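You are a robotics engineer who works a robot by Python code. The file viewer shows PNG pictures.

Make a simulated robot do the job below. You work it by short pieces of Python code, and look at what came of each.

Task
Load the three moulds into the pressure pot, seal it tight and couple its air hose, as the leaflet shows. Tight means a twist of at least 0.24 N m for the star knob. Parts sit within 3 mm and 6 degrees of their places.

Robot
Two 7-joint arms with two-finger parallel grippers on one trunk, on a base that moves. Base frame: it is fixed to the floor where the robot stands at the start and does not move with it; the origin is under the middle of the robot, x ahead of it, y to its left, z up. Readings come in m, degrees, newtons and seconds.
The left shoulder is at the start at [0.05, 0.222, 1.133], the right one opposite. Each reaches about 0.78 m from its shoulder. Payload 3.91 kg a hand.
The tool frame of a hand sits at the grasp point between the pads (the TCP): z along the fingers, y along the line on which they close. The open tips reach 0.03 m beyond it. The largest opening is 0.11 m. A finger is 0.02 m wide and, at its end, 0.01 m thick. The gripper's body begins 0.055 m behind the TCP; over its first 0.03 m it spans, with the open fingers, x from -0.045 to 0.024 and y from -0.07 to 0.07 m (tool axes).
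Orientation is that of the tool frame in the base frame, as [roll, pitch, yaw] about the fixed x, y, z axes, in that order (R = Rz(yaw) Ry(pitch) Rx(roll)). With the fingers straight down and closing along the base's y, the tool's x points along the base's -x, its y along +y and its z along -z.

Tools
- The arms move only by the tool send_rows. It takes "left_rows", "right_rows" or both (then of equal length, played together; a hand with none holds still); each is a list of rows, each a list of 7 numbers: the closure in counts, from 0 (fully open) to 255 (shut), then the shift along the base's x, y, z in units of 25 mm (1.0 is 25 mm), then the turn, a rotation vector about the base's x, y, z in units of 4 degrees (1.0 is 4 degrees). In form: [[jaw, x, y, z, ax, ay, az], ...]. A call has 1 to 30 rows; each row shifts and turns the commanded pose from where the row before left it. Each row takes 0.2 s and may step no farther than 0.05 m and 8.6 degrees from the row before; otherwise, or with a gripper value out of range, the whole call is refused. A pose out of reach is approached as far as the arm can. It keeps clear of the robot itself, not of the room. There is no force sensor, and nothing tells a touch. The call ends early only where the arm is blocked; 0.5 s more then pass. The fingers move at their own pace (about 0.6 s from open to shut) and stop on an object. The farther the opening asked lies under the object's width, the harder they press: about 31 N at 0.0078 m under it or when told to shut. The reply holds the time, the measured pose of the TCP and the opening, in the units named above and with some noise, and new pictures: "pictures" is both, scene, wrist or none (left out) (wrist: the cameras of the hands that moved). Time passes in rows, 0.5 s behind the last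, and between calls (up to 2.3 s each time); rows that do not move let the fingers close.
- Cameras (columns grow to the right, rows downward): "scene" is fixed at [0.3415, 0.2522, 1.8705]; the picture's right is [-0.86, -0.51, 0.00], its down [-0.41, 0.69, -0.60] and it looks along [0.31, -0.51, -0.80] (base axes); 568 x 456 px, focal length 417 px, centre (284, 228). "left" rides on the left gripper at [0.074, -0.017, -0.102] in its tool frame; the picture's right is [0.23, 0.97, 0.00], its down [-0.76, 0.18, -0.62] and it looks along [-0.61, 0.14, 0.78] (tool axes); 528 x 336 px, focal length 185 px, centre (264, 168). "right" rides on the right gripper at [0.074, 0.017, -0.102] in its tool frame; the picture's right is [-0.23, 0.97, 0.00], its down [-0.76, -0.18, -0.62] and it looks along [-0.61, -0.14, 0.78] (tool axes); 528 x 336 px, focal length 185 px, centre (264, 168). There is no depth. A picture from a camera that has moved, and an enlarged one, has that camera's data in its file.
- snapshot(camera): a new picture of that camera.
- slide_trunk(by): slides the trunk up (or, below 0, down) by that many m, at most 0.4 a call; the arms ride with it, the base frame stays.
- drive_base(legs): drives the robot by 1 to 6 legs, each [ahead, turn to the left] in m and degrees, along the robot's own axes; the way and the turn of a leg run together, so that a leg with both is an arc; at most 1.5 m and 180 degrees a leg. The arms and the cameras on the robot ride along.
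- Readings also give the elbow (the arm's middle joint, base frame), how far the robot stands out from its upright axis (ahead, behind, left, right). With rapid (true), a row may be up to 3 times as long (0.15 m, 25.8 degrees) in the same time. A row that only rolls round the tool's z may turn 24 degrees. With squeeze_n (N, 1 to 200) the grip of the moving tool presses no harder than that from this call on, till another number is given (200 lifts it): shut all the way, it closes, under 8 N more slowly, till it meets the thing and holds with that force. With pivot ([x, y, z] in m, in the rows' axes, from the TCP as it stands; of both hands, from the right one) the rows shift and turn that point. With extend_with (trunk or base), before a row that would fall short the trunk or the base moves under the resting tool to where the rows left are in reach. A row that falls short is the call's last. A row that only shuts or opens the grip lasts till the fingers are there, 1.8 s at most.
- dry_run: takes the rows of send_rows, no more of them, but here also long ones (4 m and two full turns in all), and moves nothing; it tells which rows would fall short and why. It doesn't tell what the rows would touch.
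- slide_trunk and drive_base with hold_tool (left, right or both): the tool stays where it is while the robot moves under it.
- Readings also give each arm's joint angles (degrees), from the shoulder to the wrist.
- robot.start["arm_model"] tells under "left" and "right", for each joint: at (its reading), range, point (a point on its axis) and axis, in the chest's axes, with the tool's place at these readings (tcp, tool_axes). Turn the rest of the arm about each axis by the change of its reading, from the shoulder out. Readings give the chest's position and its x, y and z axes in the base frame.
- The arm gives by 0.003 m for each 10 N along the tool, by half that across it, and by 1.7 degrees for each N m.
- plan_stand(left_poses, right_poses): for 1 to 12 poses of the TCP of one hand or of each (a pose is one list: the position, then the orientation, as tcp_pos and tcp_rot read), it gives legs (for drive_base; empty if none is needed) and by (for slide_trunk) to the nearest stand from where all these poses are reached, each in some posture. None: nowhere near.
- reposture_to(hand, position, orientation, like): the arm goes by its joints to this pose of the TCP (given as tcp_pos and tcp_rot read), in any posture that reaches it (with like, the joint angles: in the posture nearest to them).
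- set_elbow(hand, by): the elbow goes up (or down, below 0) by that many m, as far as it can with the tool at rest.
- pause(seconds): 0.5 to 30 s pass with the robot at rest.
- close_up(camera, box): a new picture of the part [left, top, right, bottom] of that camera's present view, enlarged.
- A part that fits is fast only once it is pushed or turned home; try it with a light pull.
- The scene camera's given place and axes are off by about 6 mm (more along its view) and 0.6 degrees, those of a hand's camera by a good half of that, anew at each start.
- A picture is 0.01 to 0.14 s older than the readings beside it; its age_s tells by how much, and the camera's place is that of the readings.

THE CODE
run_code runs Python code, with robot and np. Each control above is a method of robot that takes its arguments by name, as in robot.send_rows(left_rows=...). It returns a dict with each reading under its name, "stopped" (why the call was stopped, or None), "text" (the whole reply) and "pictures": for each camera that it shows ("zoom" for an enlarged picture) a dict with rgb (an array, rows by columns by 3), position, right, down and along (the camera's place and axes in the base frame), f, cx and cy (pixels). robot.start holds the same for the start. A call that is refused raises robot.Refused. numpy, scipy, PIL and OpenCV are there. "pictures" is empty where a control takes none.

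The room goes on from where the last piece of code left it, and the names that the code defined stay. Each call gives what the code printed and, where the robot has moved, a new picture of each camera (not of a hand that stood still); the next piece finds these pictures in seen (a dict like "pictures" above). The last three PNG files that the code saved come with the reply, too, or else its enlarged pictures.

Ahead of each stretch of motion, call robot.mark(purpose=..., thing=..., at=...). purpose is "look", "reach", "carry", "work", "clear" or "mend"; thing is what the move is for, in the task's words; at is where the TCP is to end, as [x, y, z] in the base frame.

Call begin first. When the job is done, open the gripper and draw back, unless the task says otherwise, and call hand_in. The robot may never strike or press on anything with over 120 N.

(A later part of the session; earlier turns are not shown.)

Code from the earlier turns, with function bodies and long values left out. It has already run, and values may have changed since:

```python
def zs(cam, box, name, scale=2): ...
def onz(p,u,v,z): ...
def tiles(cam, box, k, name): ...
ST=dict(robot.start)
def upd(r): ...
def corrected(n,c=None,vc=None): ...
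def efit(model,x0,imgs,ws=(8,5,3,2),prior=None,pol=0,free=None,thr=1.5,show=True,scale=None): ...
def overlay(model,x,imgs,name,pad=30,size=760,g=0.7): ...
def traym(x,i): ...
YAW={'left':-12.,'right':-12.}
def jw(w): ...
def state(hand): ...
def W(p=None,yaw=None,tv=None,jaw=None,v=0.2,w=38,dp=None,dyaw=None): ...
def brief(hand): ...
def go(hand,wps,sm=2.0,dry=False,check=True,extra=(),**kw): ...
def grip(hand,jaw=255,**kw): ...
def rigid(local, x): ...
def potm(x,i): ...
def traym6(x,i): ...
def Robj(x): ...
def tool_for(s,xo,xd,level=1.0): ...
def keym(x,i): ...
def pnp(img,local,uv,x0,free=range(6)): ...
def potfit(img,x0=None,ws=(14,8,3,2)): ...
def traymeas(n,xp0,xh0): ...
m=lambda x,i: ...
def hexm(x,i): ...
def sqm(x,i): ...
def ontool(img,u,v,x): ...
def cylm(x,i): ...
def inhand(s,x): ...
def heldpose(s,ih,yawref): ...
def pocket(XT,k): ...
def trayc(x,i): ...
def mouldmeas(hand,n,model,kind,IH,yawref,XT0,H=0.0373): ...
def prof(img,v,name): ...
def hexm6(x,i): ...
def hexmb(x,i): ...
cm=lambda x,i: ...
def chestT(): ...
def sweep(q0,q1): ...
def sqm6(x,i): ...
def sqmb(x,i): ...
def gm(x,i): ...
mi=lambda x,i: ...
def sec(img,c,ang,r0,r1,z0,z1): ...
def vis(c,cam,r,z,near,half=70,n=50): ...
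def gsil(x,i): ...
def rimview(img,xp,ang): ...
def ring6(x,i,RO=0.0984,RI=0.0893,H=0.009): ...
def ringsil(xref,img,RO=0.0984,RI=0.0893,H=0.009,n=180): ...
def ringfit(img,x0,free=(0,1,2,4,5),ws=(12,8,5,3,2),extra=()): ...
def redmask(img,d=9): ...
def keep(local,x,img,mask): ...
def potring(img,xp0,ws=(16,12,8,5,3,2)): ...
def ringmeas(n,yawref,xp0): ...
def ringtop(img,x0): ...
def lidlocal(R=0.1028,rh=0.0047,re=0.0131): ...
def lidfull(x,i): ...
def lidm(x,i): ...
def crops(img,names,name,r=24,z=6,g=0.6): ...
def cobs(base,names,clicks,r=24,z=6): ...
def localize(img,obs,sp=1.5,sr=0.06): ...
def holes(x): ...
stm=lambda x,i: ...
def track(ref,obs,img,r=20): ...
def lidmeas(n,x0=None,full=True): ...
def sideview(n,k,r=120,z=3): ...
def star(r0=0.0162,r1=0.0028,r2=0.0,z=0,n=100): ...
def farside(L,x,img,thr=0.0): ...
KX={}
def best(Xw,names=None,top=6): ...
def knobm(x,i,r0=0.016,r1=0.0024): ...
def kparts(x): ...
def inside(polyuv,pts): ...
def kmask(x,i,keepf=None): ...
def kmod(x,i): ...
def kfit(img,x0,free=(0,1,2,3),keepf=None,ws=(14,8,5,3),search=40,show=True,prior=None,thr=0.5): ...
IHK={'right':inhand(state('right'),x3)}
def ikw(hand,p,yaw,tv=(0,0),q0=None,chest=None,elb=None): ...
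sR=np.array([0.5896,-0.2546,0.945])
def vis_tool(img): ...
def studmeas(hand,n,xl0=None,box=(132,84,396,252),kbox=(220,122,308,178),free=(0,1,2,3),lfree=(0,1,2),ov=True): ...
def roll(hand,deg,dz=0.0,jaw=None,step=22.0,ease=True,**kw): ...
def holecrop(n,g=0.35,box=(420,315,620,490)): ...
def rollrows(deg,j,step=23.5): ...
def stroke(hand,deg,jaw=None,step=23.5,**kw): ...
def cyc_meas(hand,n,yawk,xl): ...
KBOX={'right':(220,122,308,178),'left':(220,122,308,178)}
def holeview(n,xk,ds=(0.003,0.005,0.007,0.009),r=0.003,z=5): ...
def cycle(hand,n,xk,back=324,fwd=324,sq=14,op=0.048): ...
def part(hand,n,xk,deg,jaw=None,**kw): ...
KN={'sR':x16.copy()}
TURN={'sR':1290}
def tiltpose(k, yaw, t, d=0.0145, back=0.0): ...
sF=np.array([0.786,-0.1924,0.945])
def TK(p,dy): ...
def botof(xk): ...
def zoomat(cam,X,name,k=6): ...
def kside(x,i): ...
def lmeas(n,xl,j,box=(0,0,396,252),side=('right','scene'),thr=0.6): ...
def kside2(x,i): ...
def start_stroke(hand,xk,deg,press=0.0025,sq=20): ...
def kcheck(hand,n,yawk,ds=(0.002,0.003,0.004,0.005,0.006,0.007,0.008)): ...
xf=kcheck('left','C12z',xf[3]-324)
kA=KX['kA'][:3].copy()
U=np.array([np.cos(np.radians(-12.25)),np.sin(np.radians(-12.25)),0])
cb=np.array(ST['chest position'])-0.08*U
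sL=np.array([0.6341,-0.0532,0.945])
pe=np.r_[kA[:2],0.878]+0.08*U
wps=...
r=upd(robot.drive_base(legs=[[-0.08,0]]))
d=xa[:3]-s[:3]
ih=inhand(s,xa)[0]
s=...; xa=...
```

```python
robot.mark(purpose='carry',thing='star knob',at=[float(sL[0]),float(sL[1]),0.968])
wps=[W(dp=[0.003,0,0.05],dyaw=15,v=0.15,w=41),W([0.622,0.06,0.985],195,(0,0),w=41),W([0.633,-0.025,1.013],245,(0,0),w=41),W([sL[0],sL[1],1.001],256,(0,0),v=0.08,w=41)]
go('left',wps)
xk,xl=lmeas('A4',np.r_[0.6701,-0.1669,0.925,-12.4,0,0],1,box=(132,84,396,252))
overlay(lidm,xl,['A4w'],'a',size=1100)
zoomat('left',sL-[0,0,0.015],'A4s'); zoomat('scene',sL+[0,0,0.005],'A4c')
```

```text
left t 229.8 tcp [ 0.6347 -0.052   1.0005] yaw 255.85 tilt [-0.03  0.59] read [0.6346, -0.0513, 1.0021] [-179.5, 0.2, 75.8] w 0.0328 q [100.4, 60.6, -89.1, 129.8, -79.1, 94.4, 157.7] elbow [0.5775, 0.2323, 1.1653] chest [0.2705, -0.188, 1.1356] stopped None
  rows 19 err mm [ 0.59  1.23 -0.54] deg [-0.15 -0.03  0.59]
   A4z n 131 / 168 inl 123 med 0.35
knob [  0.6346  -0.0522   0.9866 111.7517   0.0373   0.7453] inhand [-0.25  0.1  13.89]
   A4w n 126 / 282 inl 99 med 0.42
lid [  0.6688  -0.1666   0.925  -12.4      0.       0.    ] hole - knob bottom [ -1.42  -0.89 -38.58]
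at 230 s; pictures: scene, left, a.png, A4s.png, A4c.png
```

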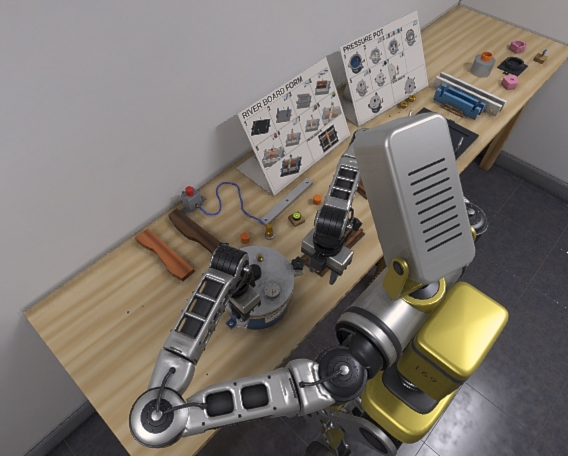

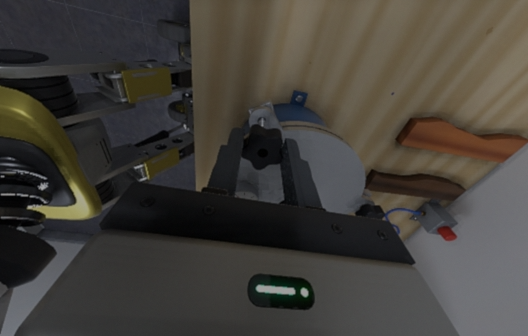

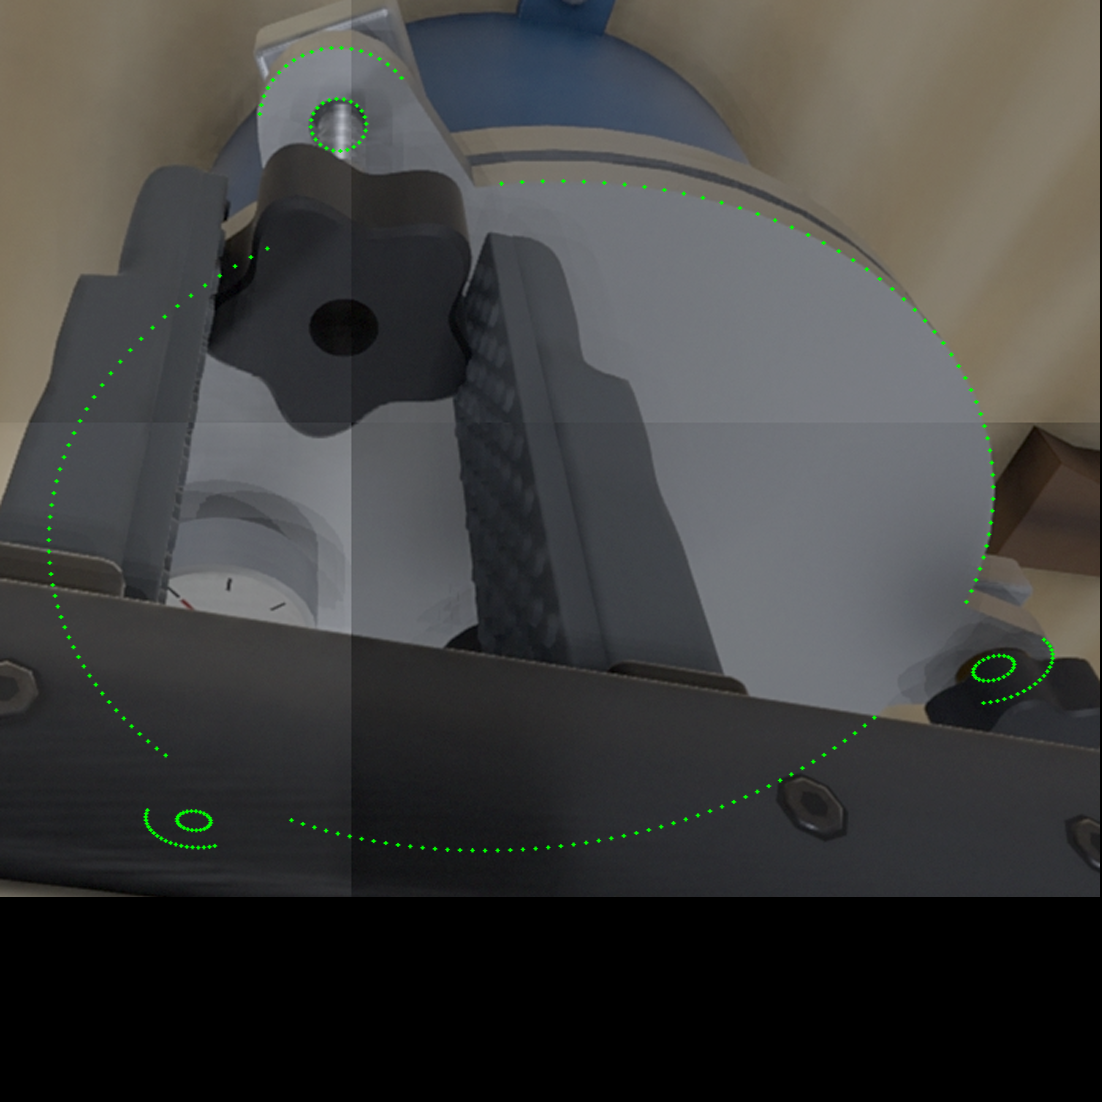

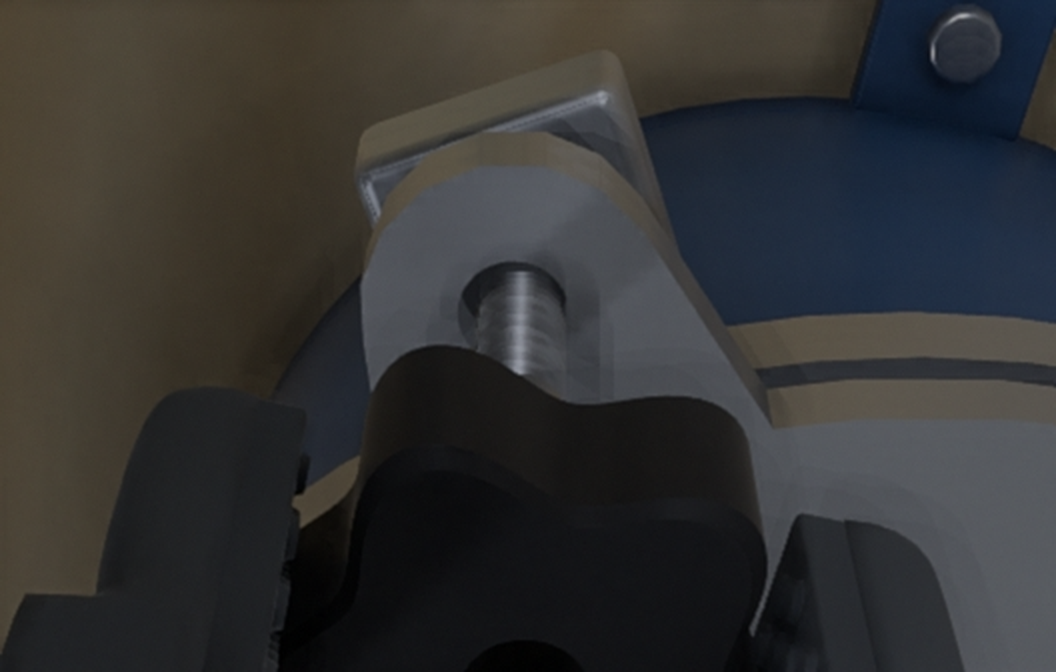

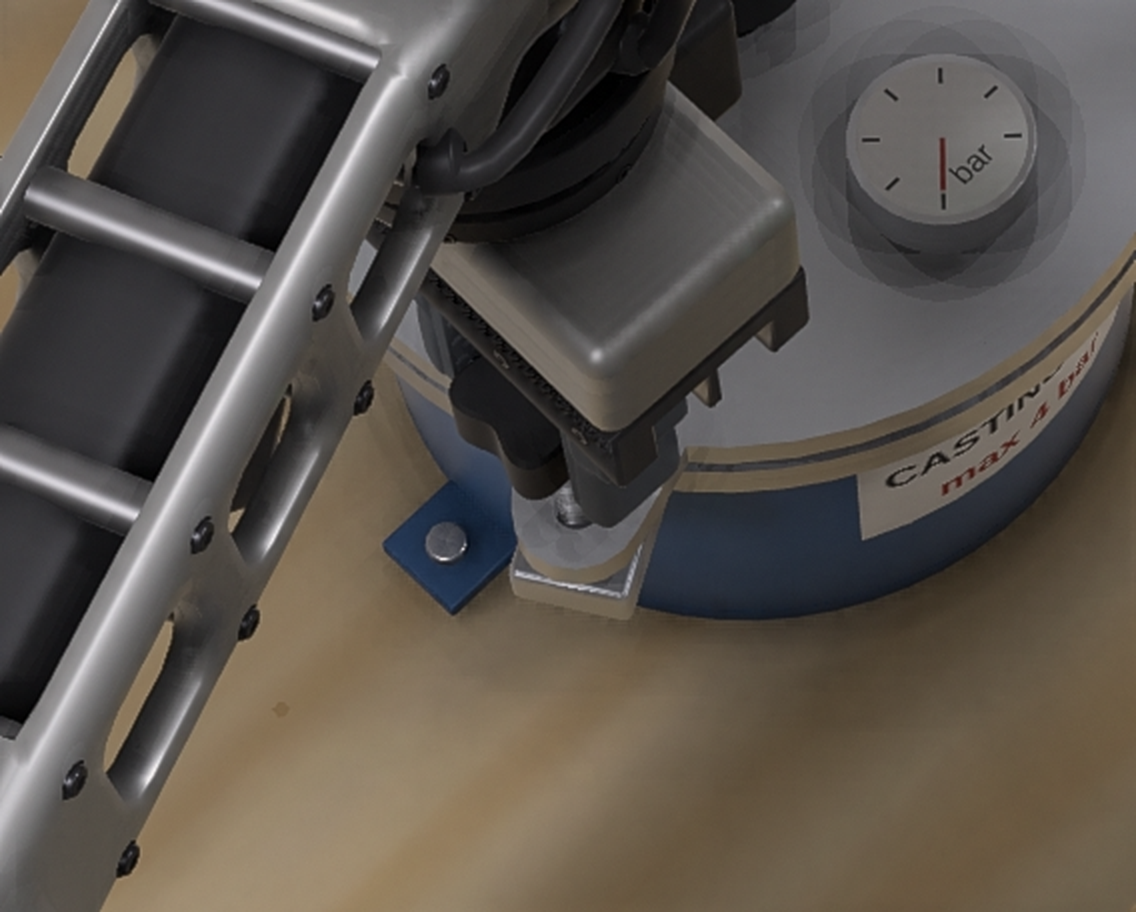

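```python
c=corrected('A4s'); SO=onz(c,521.5,314,0.925)-onz(c,513,312,0.925); print('stud - hole',SO*1000)
go('left',[W(dp=[-0.0008,-0.0008,-0.016],tv=(0,0.05),v=0.04)],sm=1.0)
xk,xl=lmeas('A5',xl,1,box=(132,84,396,252))
print('stud - knob bottom',(holes(xl)[1]+SO-botof(xk))*1000)
overlay(lidm,xl,['A5w'],'a',size=1100)
```

```text
stud - hole [ 0.7396 -0.196   0.    ]
left t 231.1 tcp [ 0.6343 -0.0524  0.9861] yaw 255.83 tilt [ 0.13 -0.6 ] read [0.6334, -0.0537, 0.9849] [179.5, -0.2, 75.7] w 0.0328 q [98.4, 60.8, -90.4, 131.4, -82.9, 92.5, 158.7] elbow [0.5754, 0.232, 1.1611] chest [0.2705, -0.188, 1.1356] stopped None
  rows 4 err mm [0.4  0.39 1.66] deg [-0.02  0.13 -0.65]
   A5z n 129 / 168 inl 124 med 0.32
knob [  0.6345  -0.0526   0.9722 111.7526   0.1968  -0.4435] inhand [-0.24  0.1  13.87]
   A5w n 112 / 282 inl 87 med 0.45
lid [  0.6685  -0.1619   0.9282 -12.4      0.       0.    ] hole - knob bottom [ -2.13   4.11 -21.02]
stud - knob bottom [ -1.3886   3.9108 -21.0161]
at 231 s; pictures: scene, left, A5z.png, a.png
```

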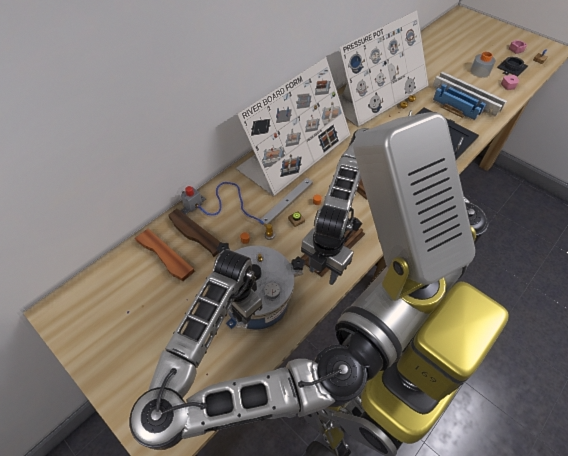

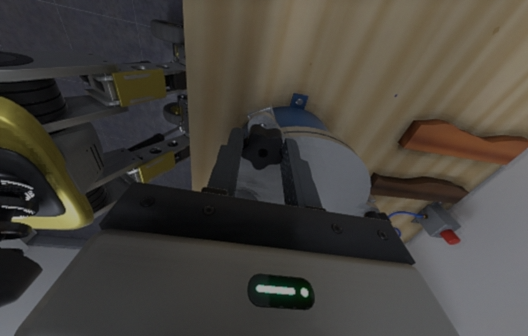

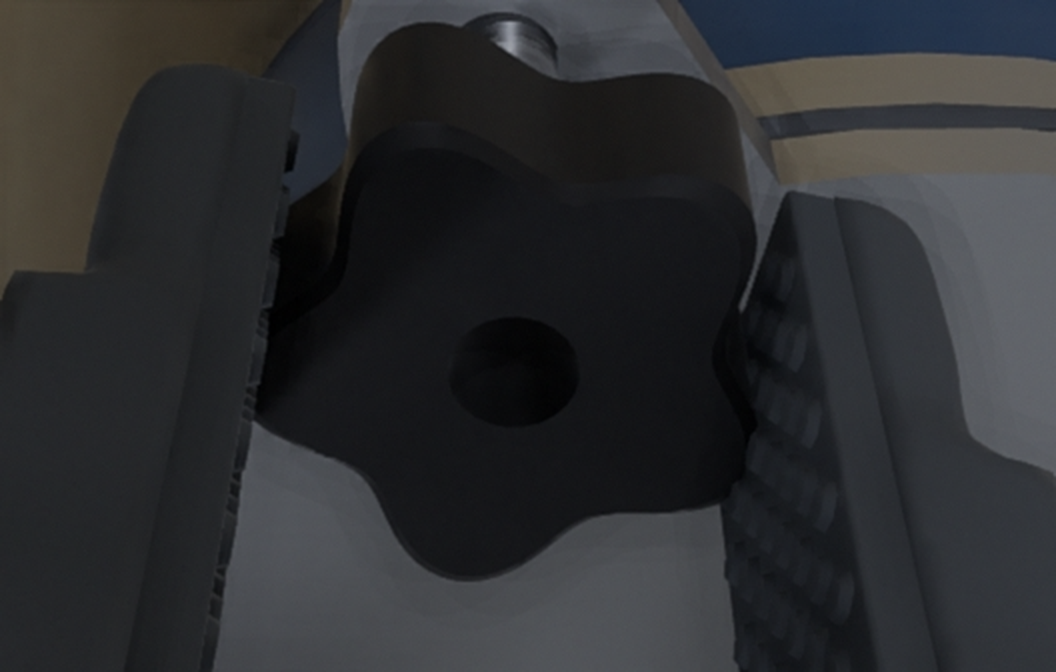

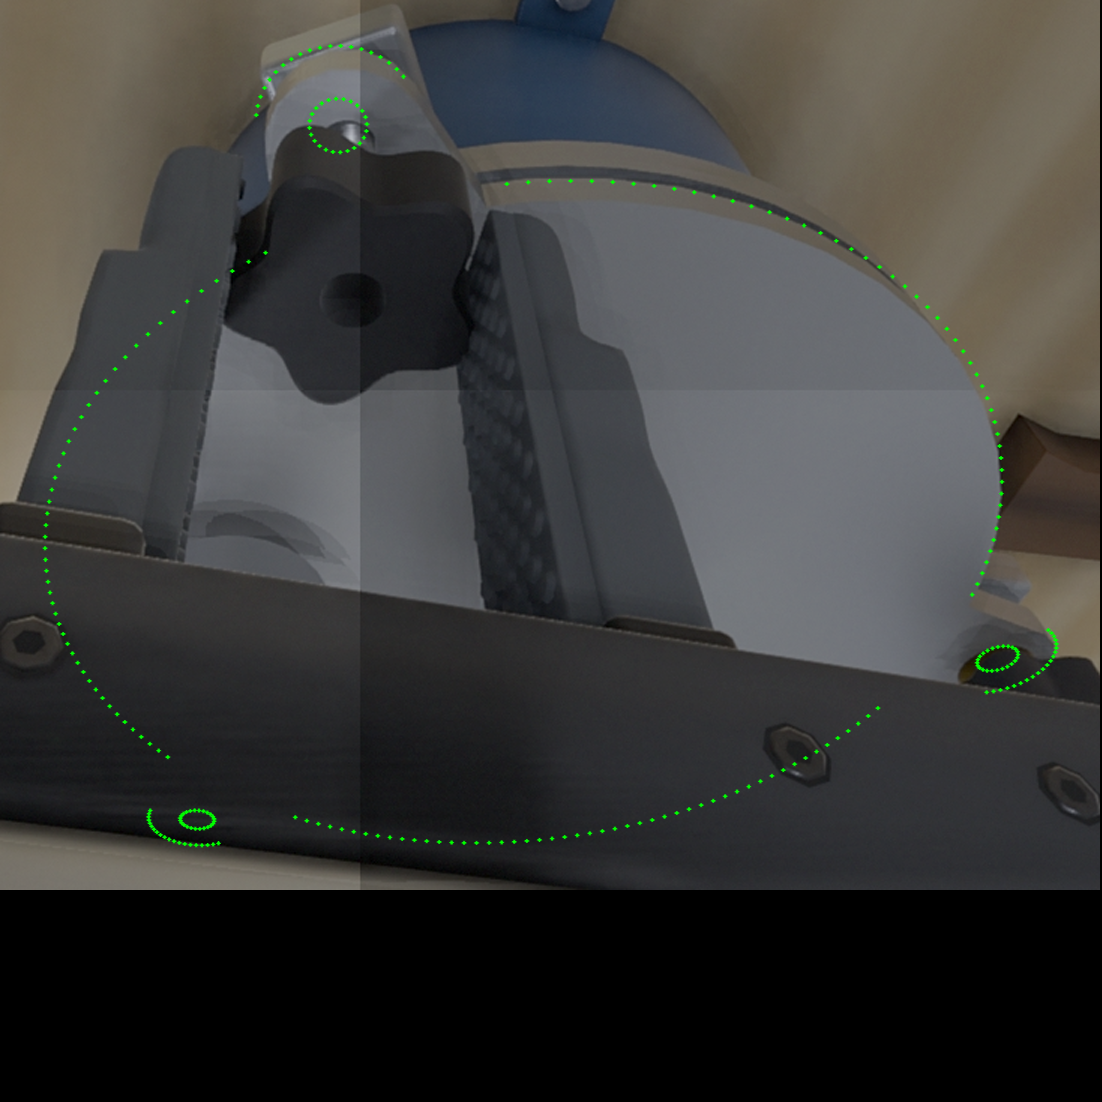

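```python
for z0,y0 in ((0.9265,-0.166),(0.926,-0.1665)):
    xl=efit(lidm,np.r_[0.6695,y0,z0,-12.4,0,0],['A5w'],ws=(5,4,3,2),free=[0,1,2],thr=0.5)
    print(xl,'stud - knob bottom',(holes(xl)[1]+SO-botof(xk))*1000)
overlay(lidm,xl,['A5w'],'a',size=1100)
zoomat('right',sL+[0,0,0.005],'A5r')
```

```text
A5w n 141 / 282 inl 115 med 0.4
[  0.6699  -0.1659   0.9273 -12.4      0.       0.    ] stud - knob bottom [  0.0336  -0.1723 -21.9142]
   A5w n 135 / 282 inl 109 med 0.38
[  0.6699  -0.1659   0.9274 -12.4      0.       0.    ] stud - knob bottom [  0.0153  -0.1418 -21.8591]
at 231 s; pictures: a.png, A5r.png
```

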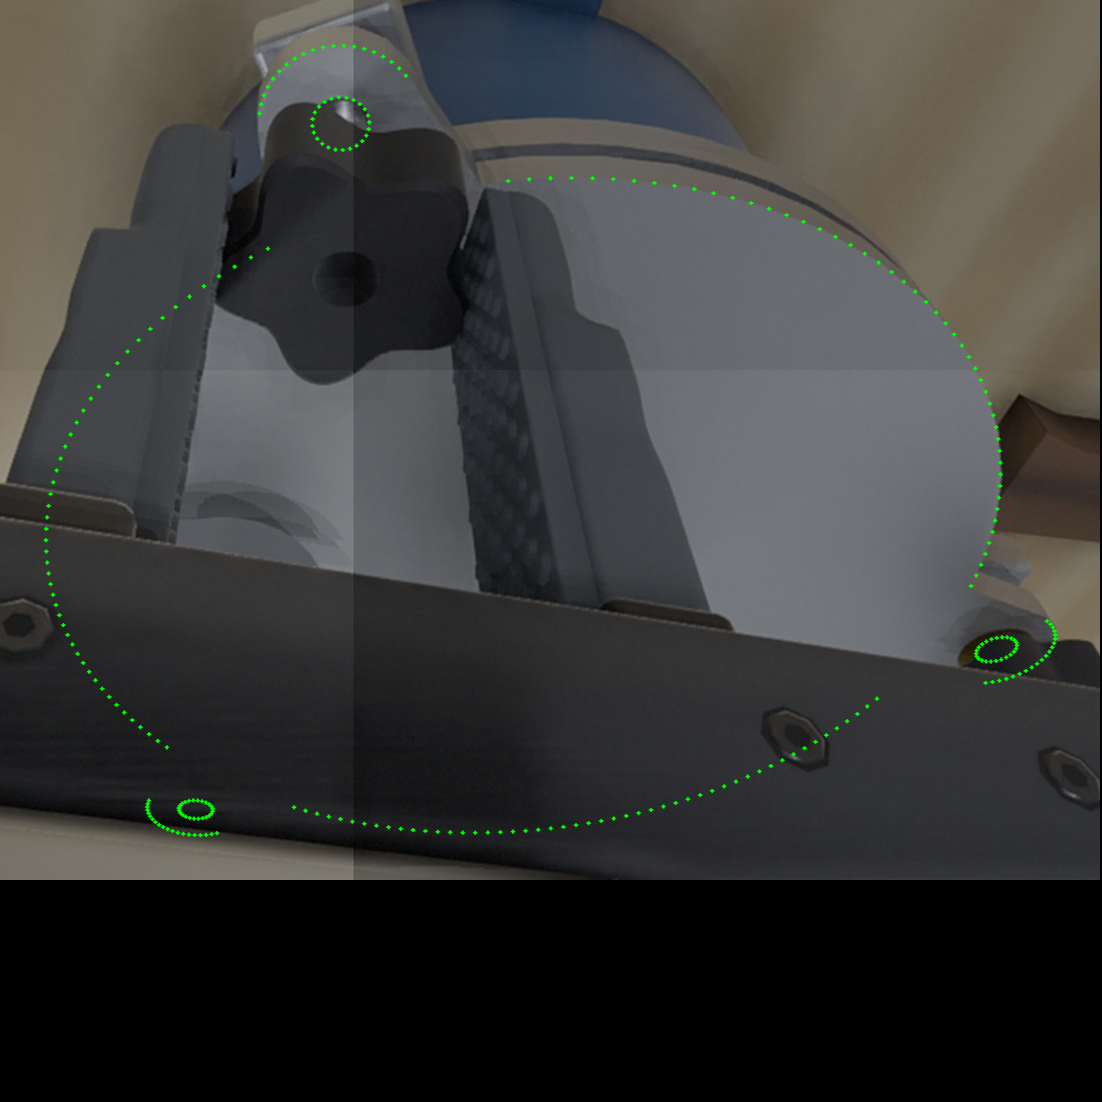

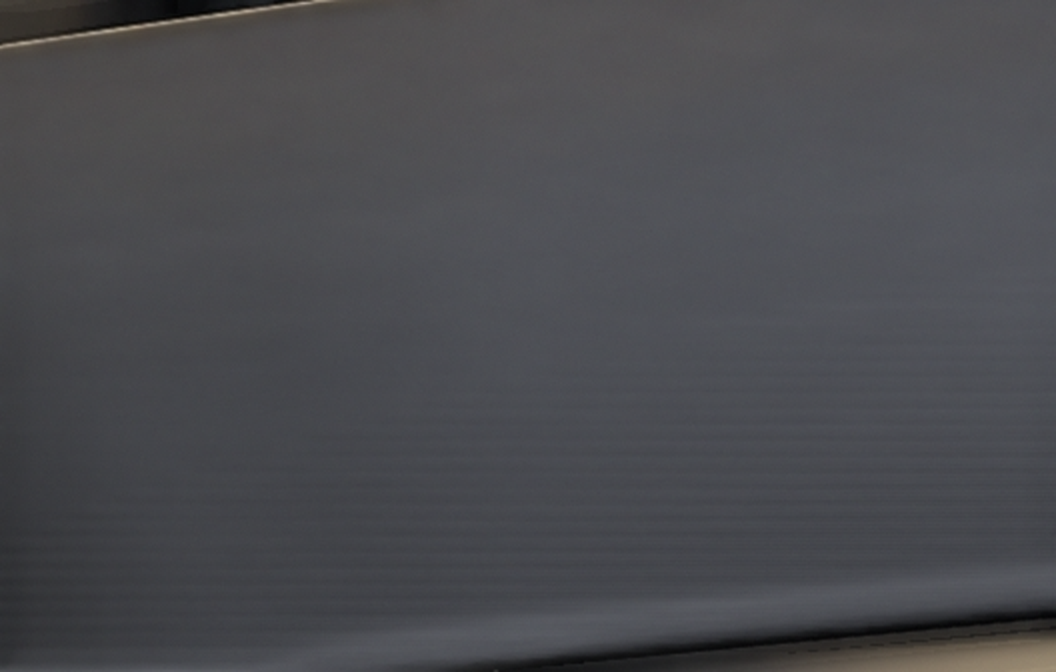

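```python
s=state('left')
go('left',[W(dp=[0.0002,0,-0.008],tv=(s[4]-0.05,s[5]+0.4),v=0.02)],sm=1.0)
zs('left',list(KBOX['left']),'A6z'); s1=state('left'); xk=kfit('A6z',heldpose(s1,IHK['left'],0)); ih=inhand(s1,xk)[0]; print(ih*1000,'dz',(s1[2]-s[2])*1000)
if s1[2]-s[2]<-0.006 and abs(ih[2]-0.0138)<0.0007:
    go('left',[W(dp=[0,0,-0.011],v=0.02)],sm=1.0)
    xk=kcheck('left','A7z',xk[3],ds=(0.006,0.007,0.008,0.009,0.010))
```

```text
left t 232.1 tcp [ 0.6342 -0.0525  0.9758] yaw 255.83 tilt [-0.14 -0.11] read [0.6324, -0.0525, 0.9765] [179.8, 0.2, 75.7] w 0.0328 q [97.2, 61.0, -91.0, 131.3, -84.0, 91.5, 158.3] elbow [0.5765, 0.2308, 1.1533] chest [0.2705, -0.188, 1.1356] stopped None
  rows 4 err mm [-0.27 -0.09 -2.33] deg [ 0.   -0.22  0.09]
   A6z n 131 / 168 inl 115 med 0.31
[-0.1877  0.1018 13.8046] dz -10.332092298790174
left t 233.1 tcp [ 0.6334 -0.0541  0.9683] yaw 255.77 tilt [-0.19 -0.03] read [0.6322, -0.0532, 0.9674] [179.9, 0.2, 75.7] w 0.0328 q [96.0, 61.0, -91.6, 131.4, -85.4, 90.6, 158.3] elbow [0.5778, 0.2294, 1.1532] chest [0.27, -0.1882, 1.1357] stopped None
  rows 4 err mm [-0.83 -1.58  3.56] deg [-0.06 -0.04  0.08]
   A7z n 118 / 168 inl 105 med 0.38
knob [  0.6334  -0.0543   0.9546 111.6929   0.       0.    ] inhand [-0.19  0.06 13.79] lag -0.1 rel -0.1
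at 233 s; pictures: scene, left, A6z.png, A7z.png, a.png
```

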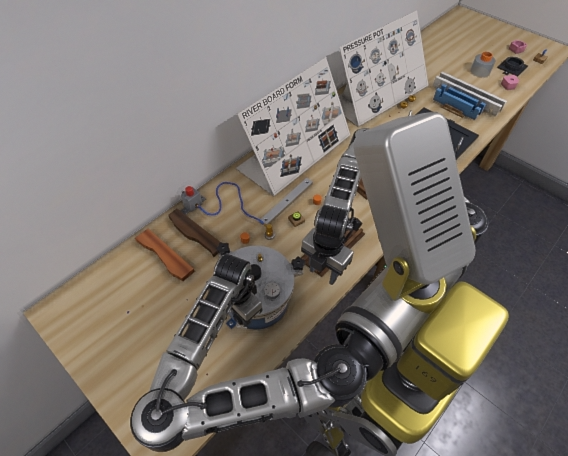

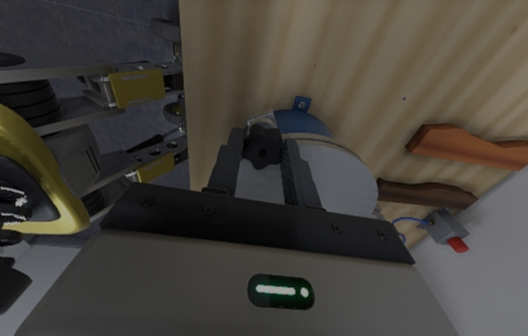

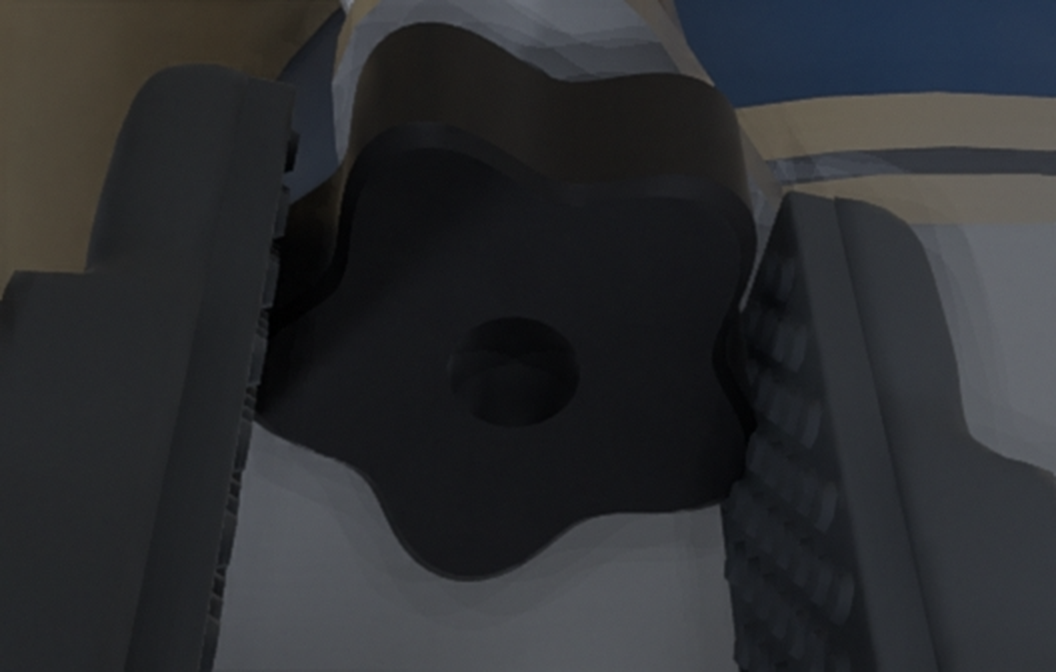

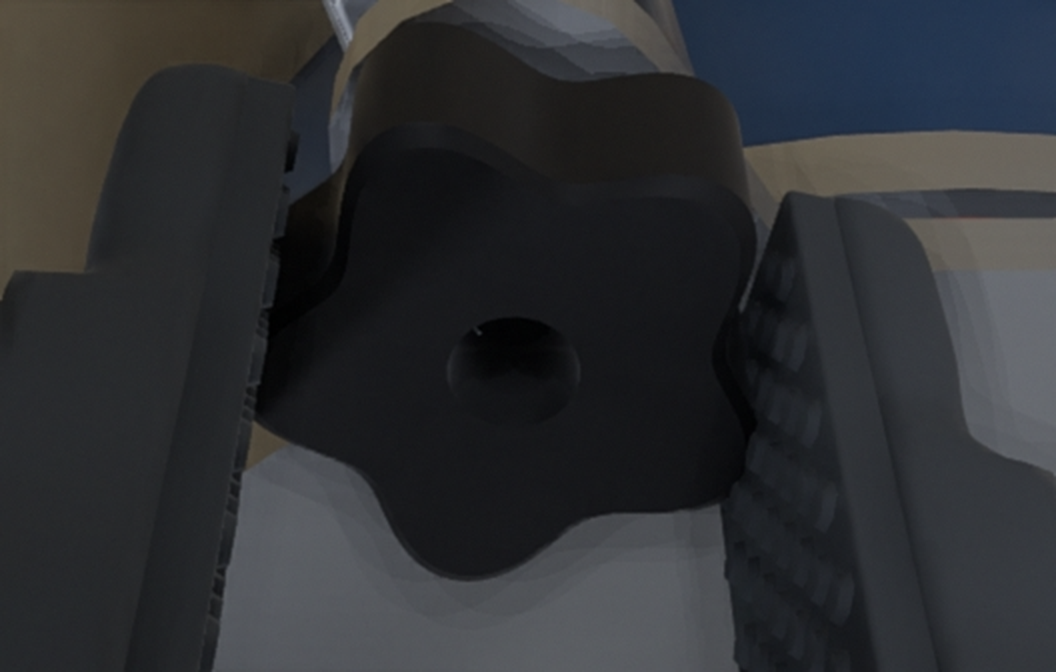

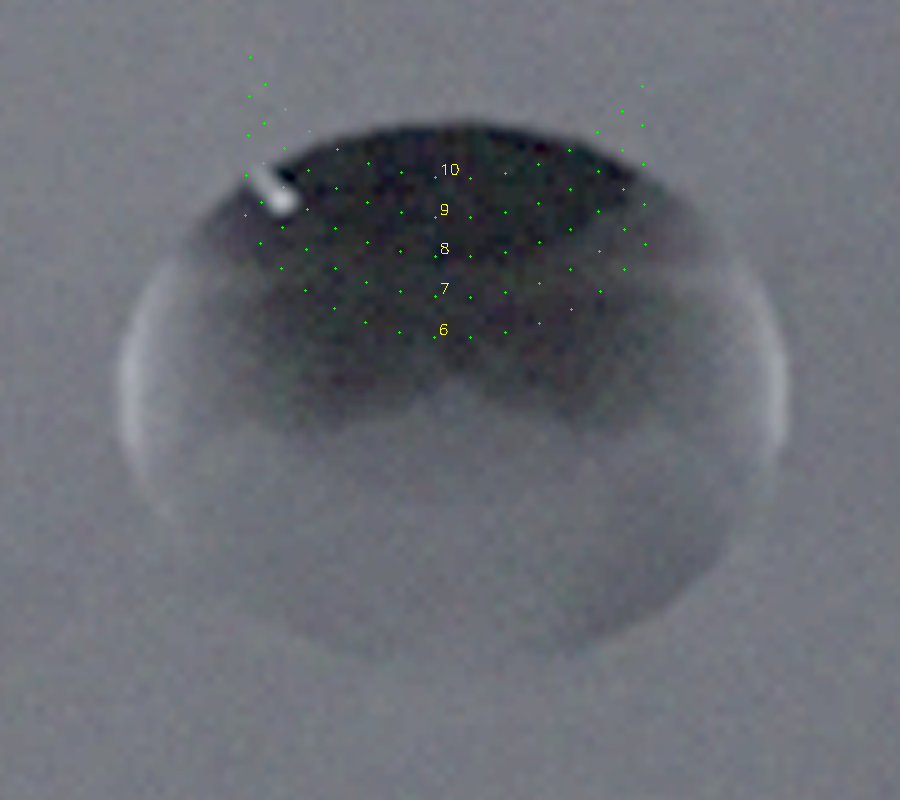

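```python
robot.mark(purpose='work',thing='star knob',at=[float(sL[0]),float(sL[1]),0.964])
stroke('left',-320); xa=kcheck('left','A8z',xk[3]-320); TURN['sL']=320
for k in range(2):
    stroke('left',324,jw(0.048),squeeze_n=200)
    stroke('left',-324,255,squeeze_n=14)
    xa=kcheck('left','A9%dz'%k,xa[3]-324); TURN['sL']+=324
```

```text
left t 236.5 tcp [ 0.6341 -0.054   0.9671] yaw -63.74 turned -319.51 of -320.0 tilt [-0.16 -0.08] w 0.0328 q [90.8, 60.9, -85.9, 131.5, -86.6, 93.2, -161.0] stopped None
   A8z n 108 / 168 inl 89 med 0.48
knob [   0.6343   -0.0541    0.9533 -207.8055    0.        0.    ] inhand [-0.2   0.06 13.83] lag 0.5 rel -0.1
left t 240.6 tcp [ 0.6337 -0.0529  0.9658] yaw 259.97 turned 323.71 of 324.0 tilt [ 0.15 -0.09] w 0.0481 q [95.5, 60.8, -91.4, 131.5, -85.8, 90.9, 162.8] stopped None
left t 245.5 tcp [ 0.6337 -0.0537  0.9635] yaw -64.06 turned -324.03 of -324.0 tilt [0.13 0.14] w 0.0332 q [91.0, 60.7, -86.5, 131.4, -86.6, 93.1, -161.2] stopped None
   A90z n 127 / 177 inl 100 med 0.49
knob [   0.6339   -0.0539    0.9511 -531.9879    0.        0.    ] inhand [-0.26  0.07 12.43] lag -0.2 rel 0.1
left t 250.0 tcp [ 0.6342 -0.0532  0.9653] yaw 259.99 turned 324.05 of 324.0 tilt [ 0.01 -0.02] w 0.0484 q [99.3, 60.9, -94.4, 131.3, -84.2, 89.8, 162.4] stopped None
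left t 254.6 tcp [ 0.634  -0.0532  0.9642] yaw -64.17 turned -324.17 of -324.0 tilt [0.13 0.07] w 0.0335 q [91.7, 60.8, -86.9, 131.4, -86.4, 93.0, -161.3] stopped None
   A91z n 120 / 168 inl 100 med 0.3
knob [   0.6344   -0.0538    0.951  -856.1363    0.        0.    ] inhand [-0.77  0.05 13.26] lag -0.1 rel 0.0
at 255 s; pictures: scene, left, A90z.png, A91z.png, a.png
```

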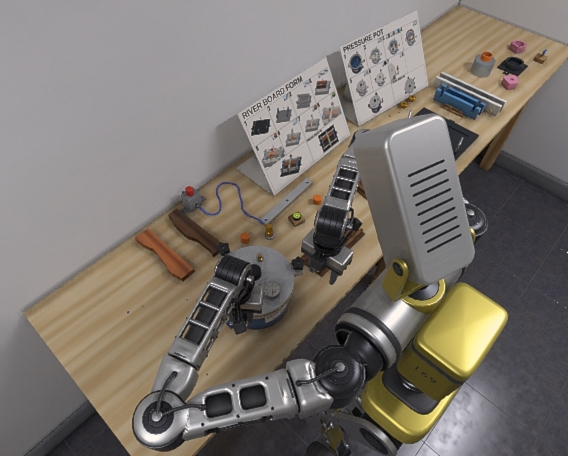

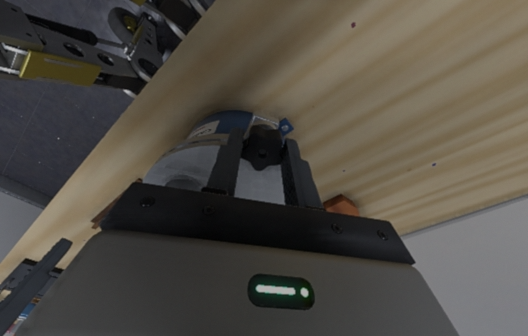

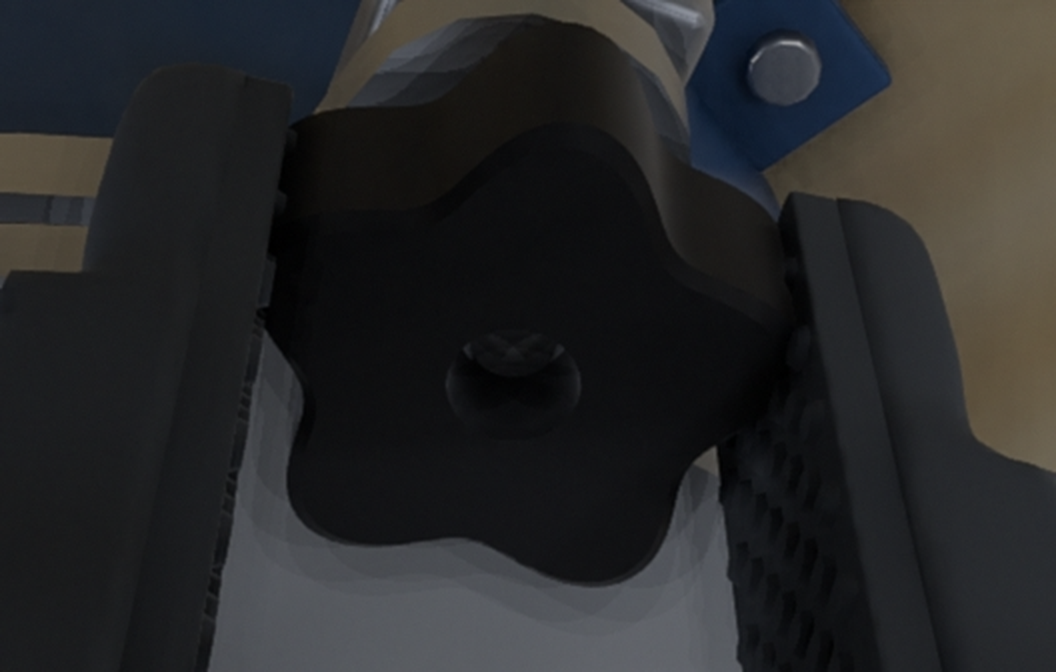

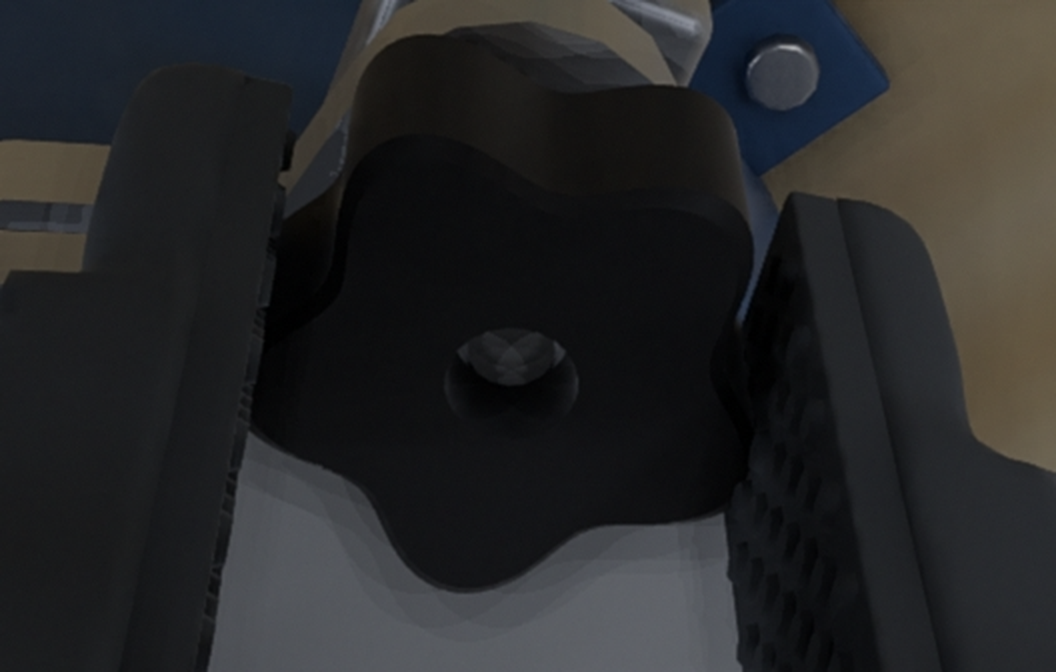

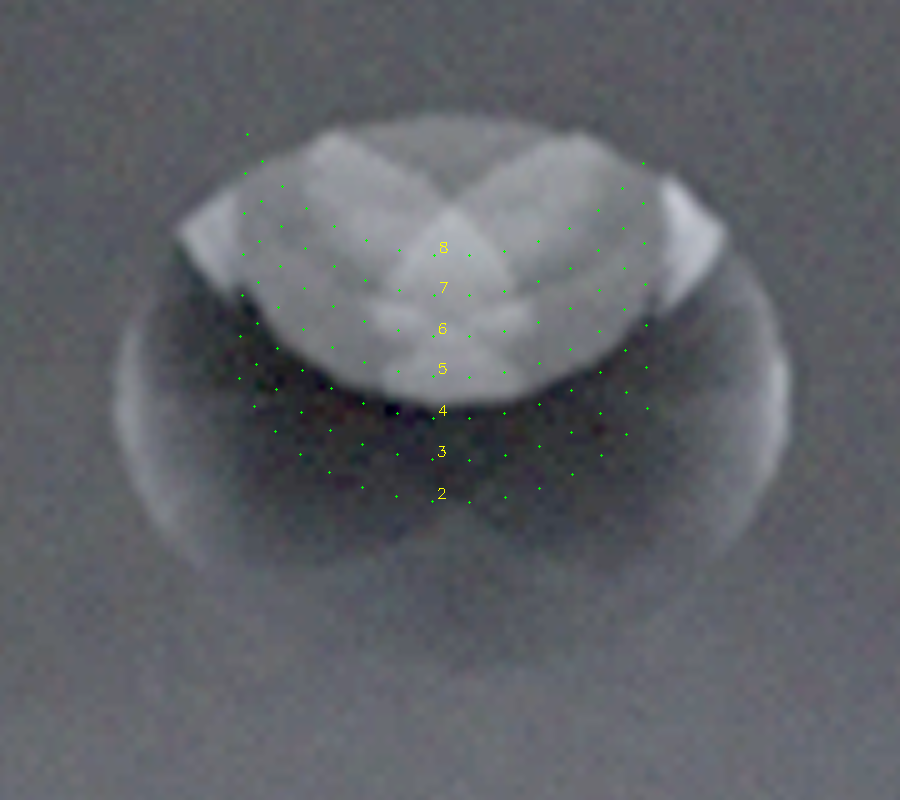

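```python
stroke('left',324,jw(0.048),squeeze_n=200)
stroke('left',-324,255,squeeze_n=14)
xa=kcheck('left','A10z',xa[3]-324); TURN['sL']+=324
stroke('left',324,jw(0.048),squeeze_n=200)
xa=kcheck('left','A11z',xa[3])
tiles('scene',[208,228,312,335],4,'SL1')
Y0=state('left')[3]; K0=xa[3]; CUM=0
def tstep(hand,n,deg,jaw=None,**kw):
    global CUM,xa
    s=stroke(hand,deg,jaw,**kw); CUM+=deg
    xa=kcheck(hand,n,xa[3]+deg,ds=(0.001,0.002,0.003,0.004))
    print('   commanded %.1f  hand %.2f (lag %.2f)  knob %.2f (lag %.2f)'%(CUM,s[3]-Y0,s[3]-Y0-CUM,xa[3]-K0,xa[3]-K0-CUM), ST[hand+'_tcp_rot'])
tstep('left','A12z',-90,255,squeeze_n=20)
```

```text
left t 258.5 tcp [ 0.6352 -0.0531  0.9658] yaw 260.33 turned 324.50 of 324.0 tilt [-0.17 -0.03] w 0.0483 q [98.6, 60.9, -93.3, 131.2, -84.1, 90.3, 162.6] stopped None
left t 263.0 tcp [ 0.6333 -0.0528  0.9636] yaw -64.16 turned -324.49 of -324.0 tilt [0.05 0.13] w 0.0333 q [89.3, 60.8, -84.7, 131.4, -87.0, 93.8, -161.4] stopped None
   A10z n 126 / 177 inl 101 med 0.39
knob [    0.6337    -0.0535     0.9492 -1180.1322     0.         0.    ] inhand [-0.82  0.05 14.48] lag 0.0 rel 0.0
left t 266.8 tcp [ 0.635  -0.0519  0.9656] yaw 260.07 turned 324.23 of 324.0 tilt [-0.06 -0.19] w 0.0483 q [91.9, 60.9, -87.3, 131.4, -86.5, 92.6, 162.8] stopped None
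   A11z n 138 / 169 inl 115 med 0.3
knob [    0.6341    -0.0526     0.9501 -1180.1661     0.         0.    ] inhand [-0.76 -0.74 15.49] lag -0.0 rel -0.2
left t 269.0 tcp [ 0.6352 -0.0535  0.965 ] yaw 170.06 turned -90.01 of -90.0 tilt [-0.01 -0.12] w 0.0334 q [91.0, 60.8, -86.6, 131.3, -86.9, 92.8, 72.8] stopped None
   A12z n 119 / 169 inl 96 med 0.36
knob [    0.6345    -0.0535     0.9496 -1270.032      0.         0.    ] inhand [-0.76  0.07 15.42] lag 0.1 rel -0.1
   commanded -90.0  hand -90.01 (lag -0.01)  knob -89.87 (lag 0.13) [180.0, 0.0, -10.0]
at 269 s; pictures: scene, left, A11z.png, A12z.png, a.png
```

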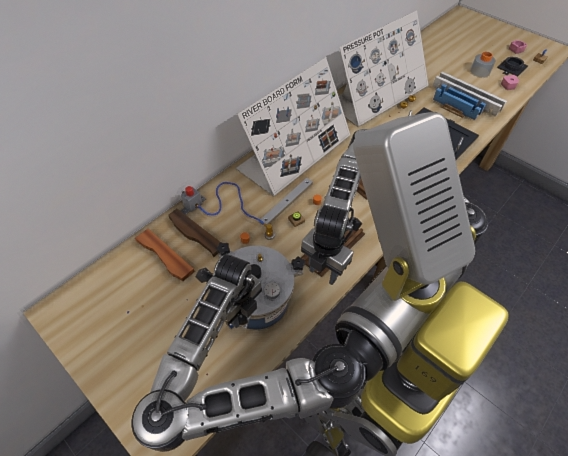

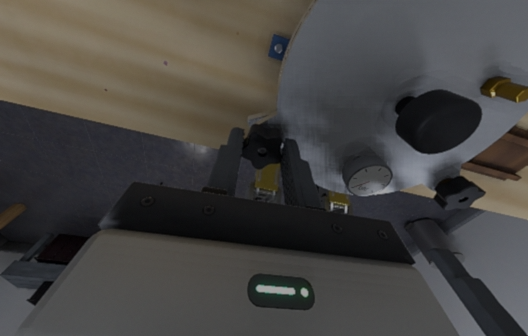

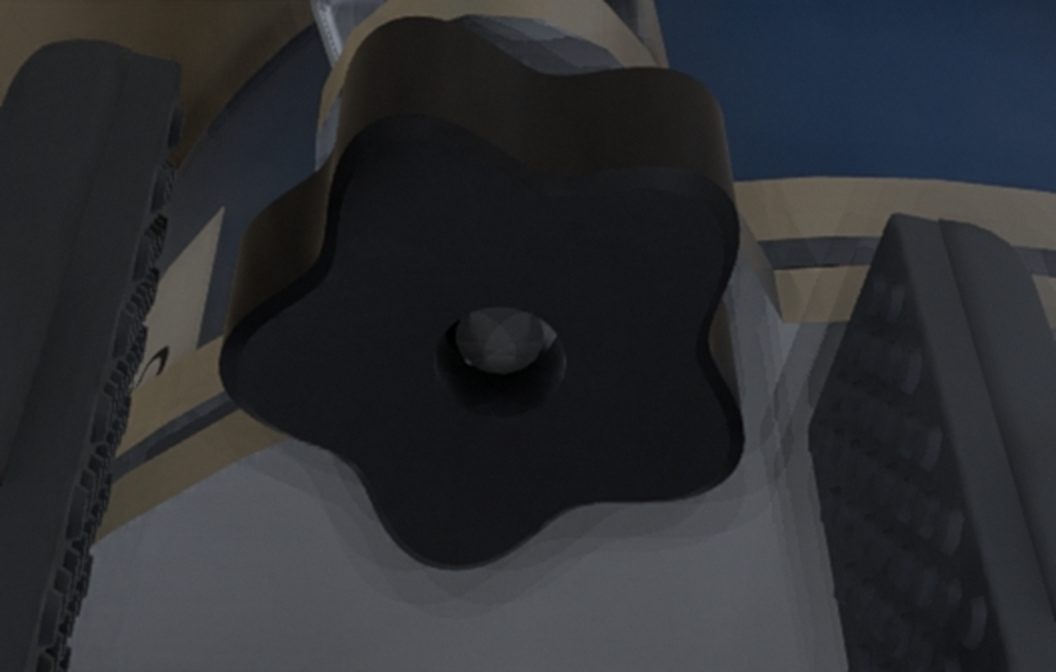

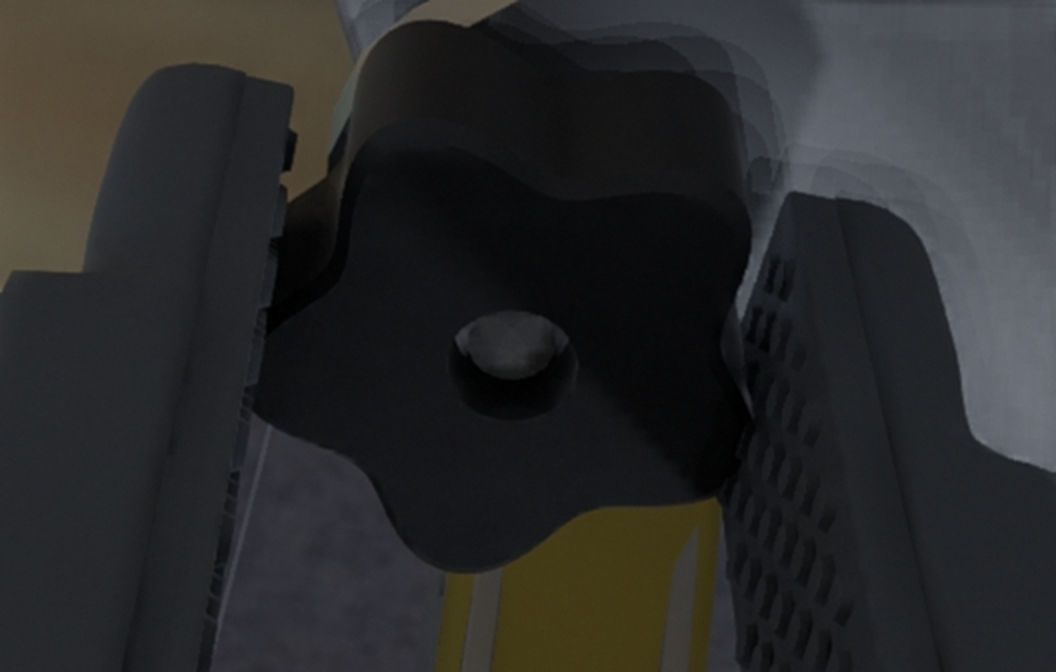

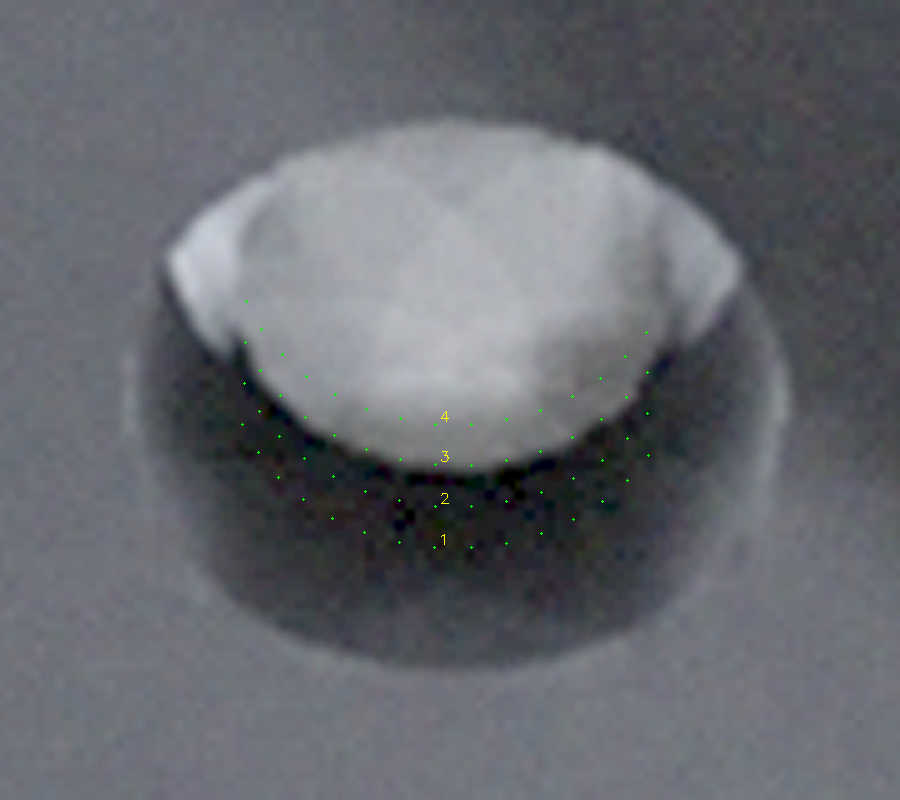

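```python
for k in range(5):
    tstep('left','A13%dz'%k,-30)
    hl=YAW['left']-Y0-CUM; kl=xa[3]-K0-CUM
    if hl>0.35 or kl>0.8: break
```

```text
left t 269.9 tcp [ 0.6345 -0.0527  0.9642] yaw 139.83 turned -30.23 of -30.0 tilt [-0.04 -0.03] w 0.0334 q [89.7, 60.7, -85.3, 131.3, -87.1, 93.4, 42.6] stopped None
   A130z n 116 / 168 inl 96 med 0.35
knob [    0.6338    -0.0523     0.9487 -1300.3214     0.         0.    ] inhand [-0.83  0.1  15.51] lag -0.3 rel -0.2
   commanded -120.0  hand -120.24 (lag -0.24)  knob -120.16 (lag -0.16) [-180.0, 0.0, -40.2]
left t 270.7 tcp [ 0.6342 -0.0536  0.9649] yaw 109.93 turned -29.89 of -30.0 tilt [-0.09  0.03] w 0.0334 q [91.1, 60.7, -86.4, 131.3, -86.6, 93.1, 12.7] stopped None
   A131z n 126 / 168 inl 106 med 0.35
knob [    0.6338    -0.0529     0.9494 -1330.1993     0.         0.    ] inhand [-0.8   0.08 15.48] lag 0.1 rel -0.1
   commanded -150.0  hand -150.13 (lag -0.13)  knob -150.03 (lag -0.03) [180.0, 0.0, -70.2]
left t 271.5 tcp [ 0.634  -0.0532  0.9651] yaw 80.14 turned -29.79 of -30.0 tilt [-0.06  0.08] w 0.0334 q [89.8, 60.7, -85.0, 131.4, -86.9, 93.7, -17.1] stopped None
   A132z n 132 / 168 inl 121 med 0.26
knob [    0.6341    -0.0523     0.9496 -1360.0036     0.         0.    ] inhand [-0.86  0.11 15.54] lag 0.2 rel -0.1
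   commanded -180.0  hand -179.93 (lag 0.07)  knob -179.84 (lag 0.16) [-179.9, 0.0, -100.1]
left t 272.5 tcp [ 0.6346 -0.0529  0.9648] yaw 50.37 turned -29.77 of -30.0 tilt [0.04 0.22] w 0.0344 q [89.0, 60.8, -84.9, 131.1, -87.3, 93.5, -47.1] stopped None
   A133z n 110 / 164 inl 95 med 0.34
knob [    0.6342    -0.0532     0.9491 -1381.4405     0.         0.    ] inhand [ 0.39  0.11 15.71] lag 8.6 rel 8.2
   commanded -210.0  hand -209.70 (lag 0.30)  knob -201.27 (lag 8.73) [179.8, -0.2, -129.6]
at 273 s; pictures: scene, left, A132z.png, A133z.png, a.png
```

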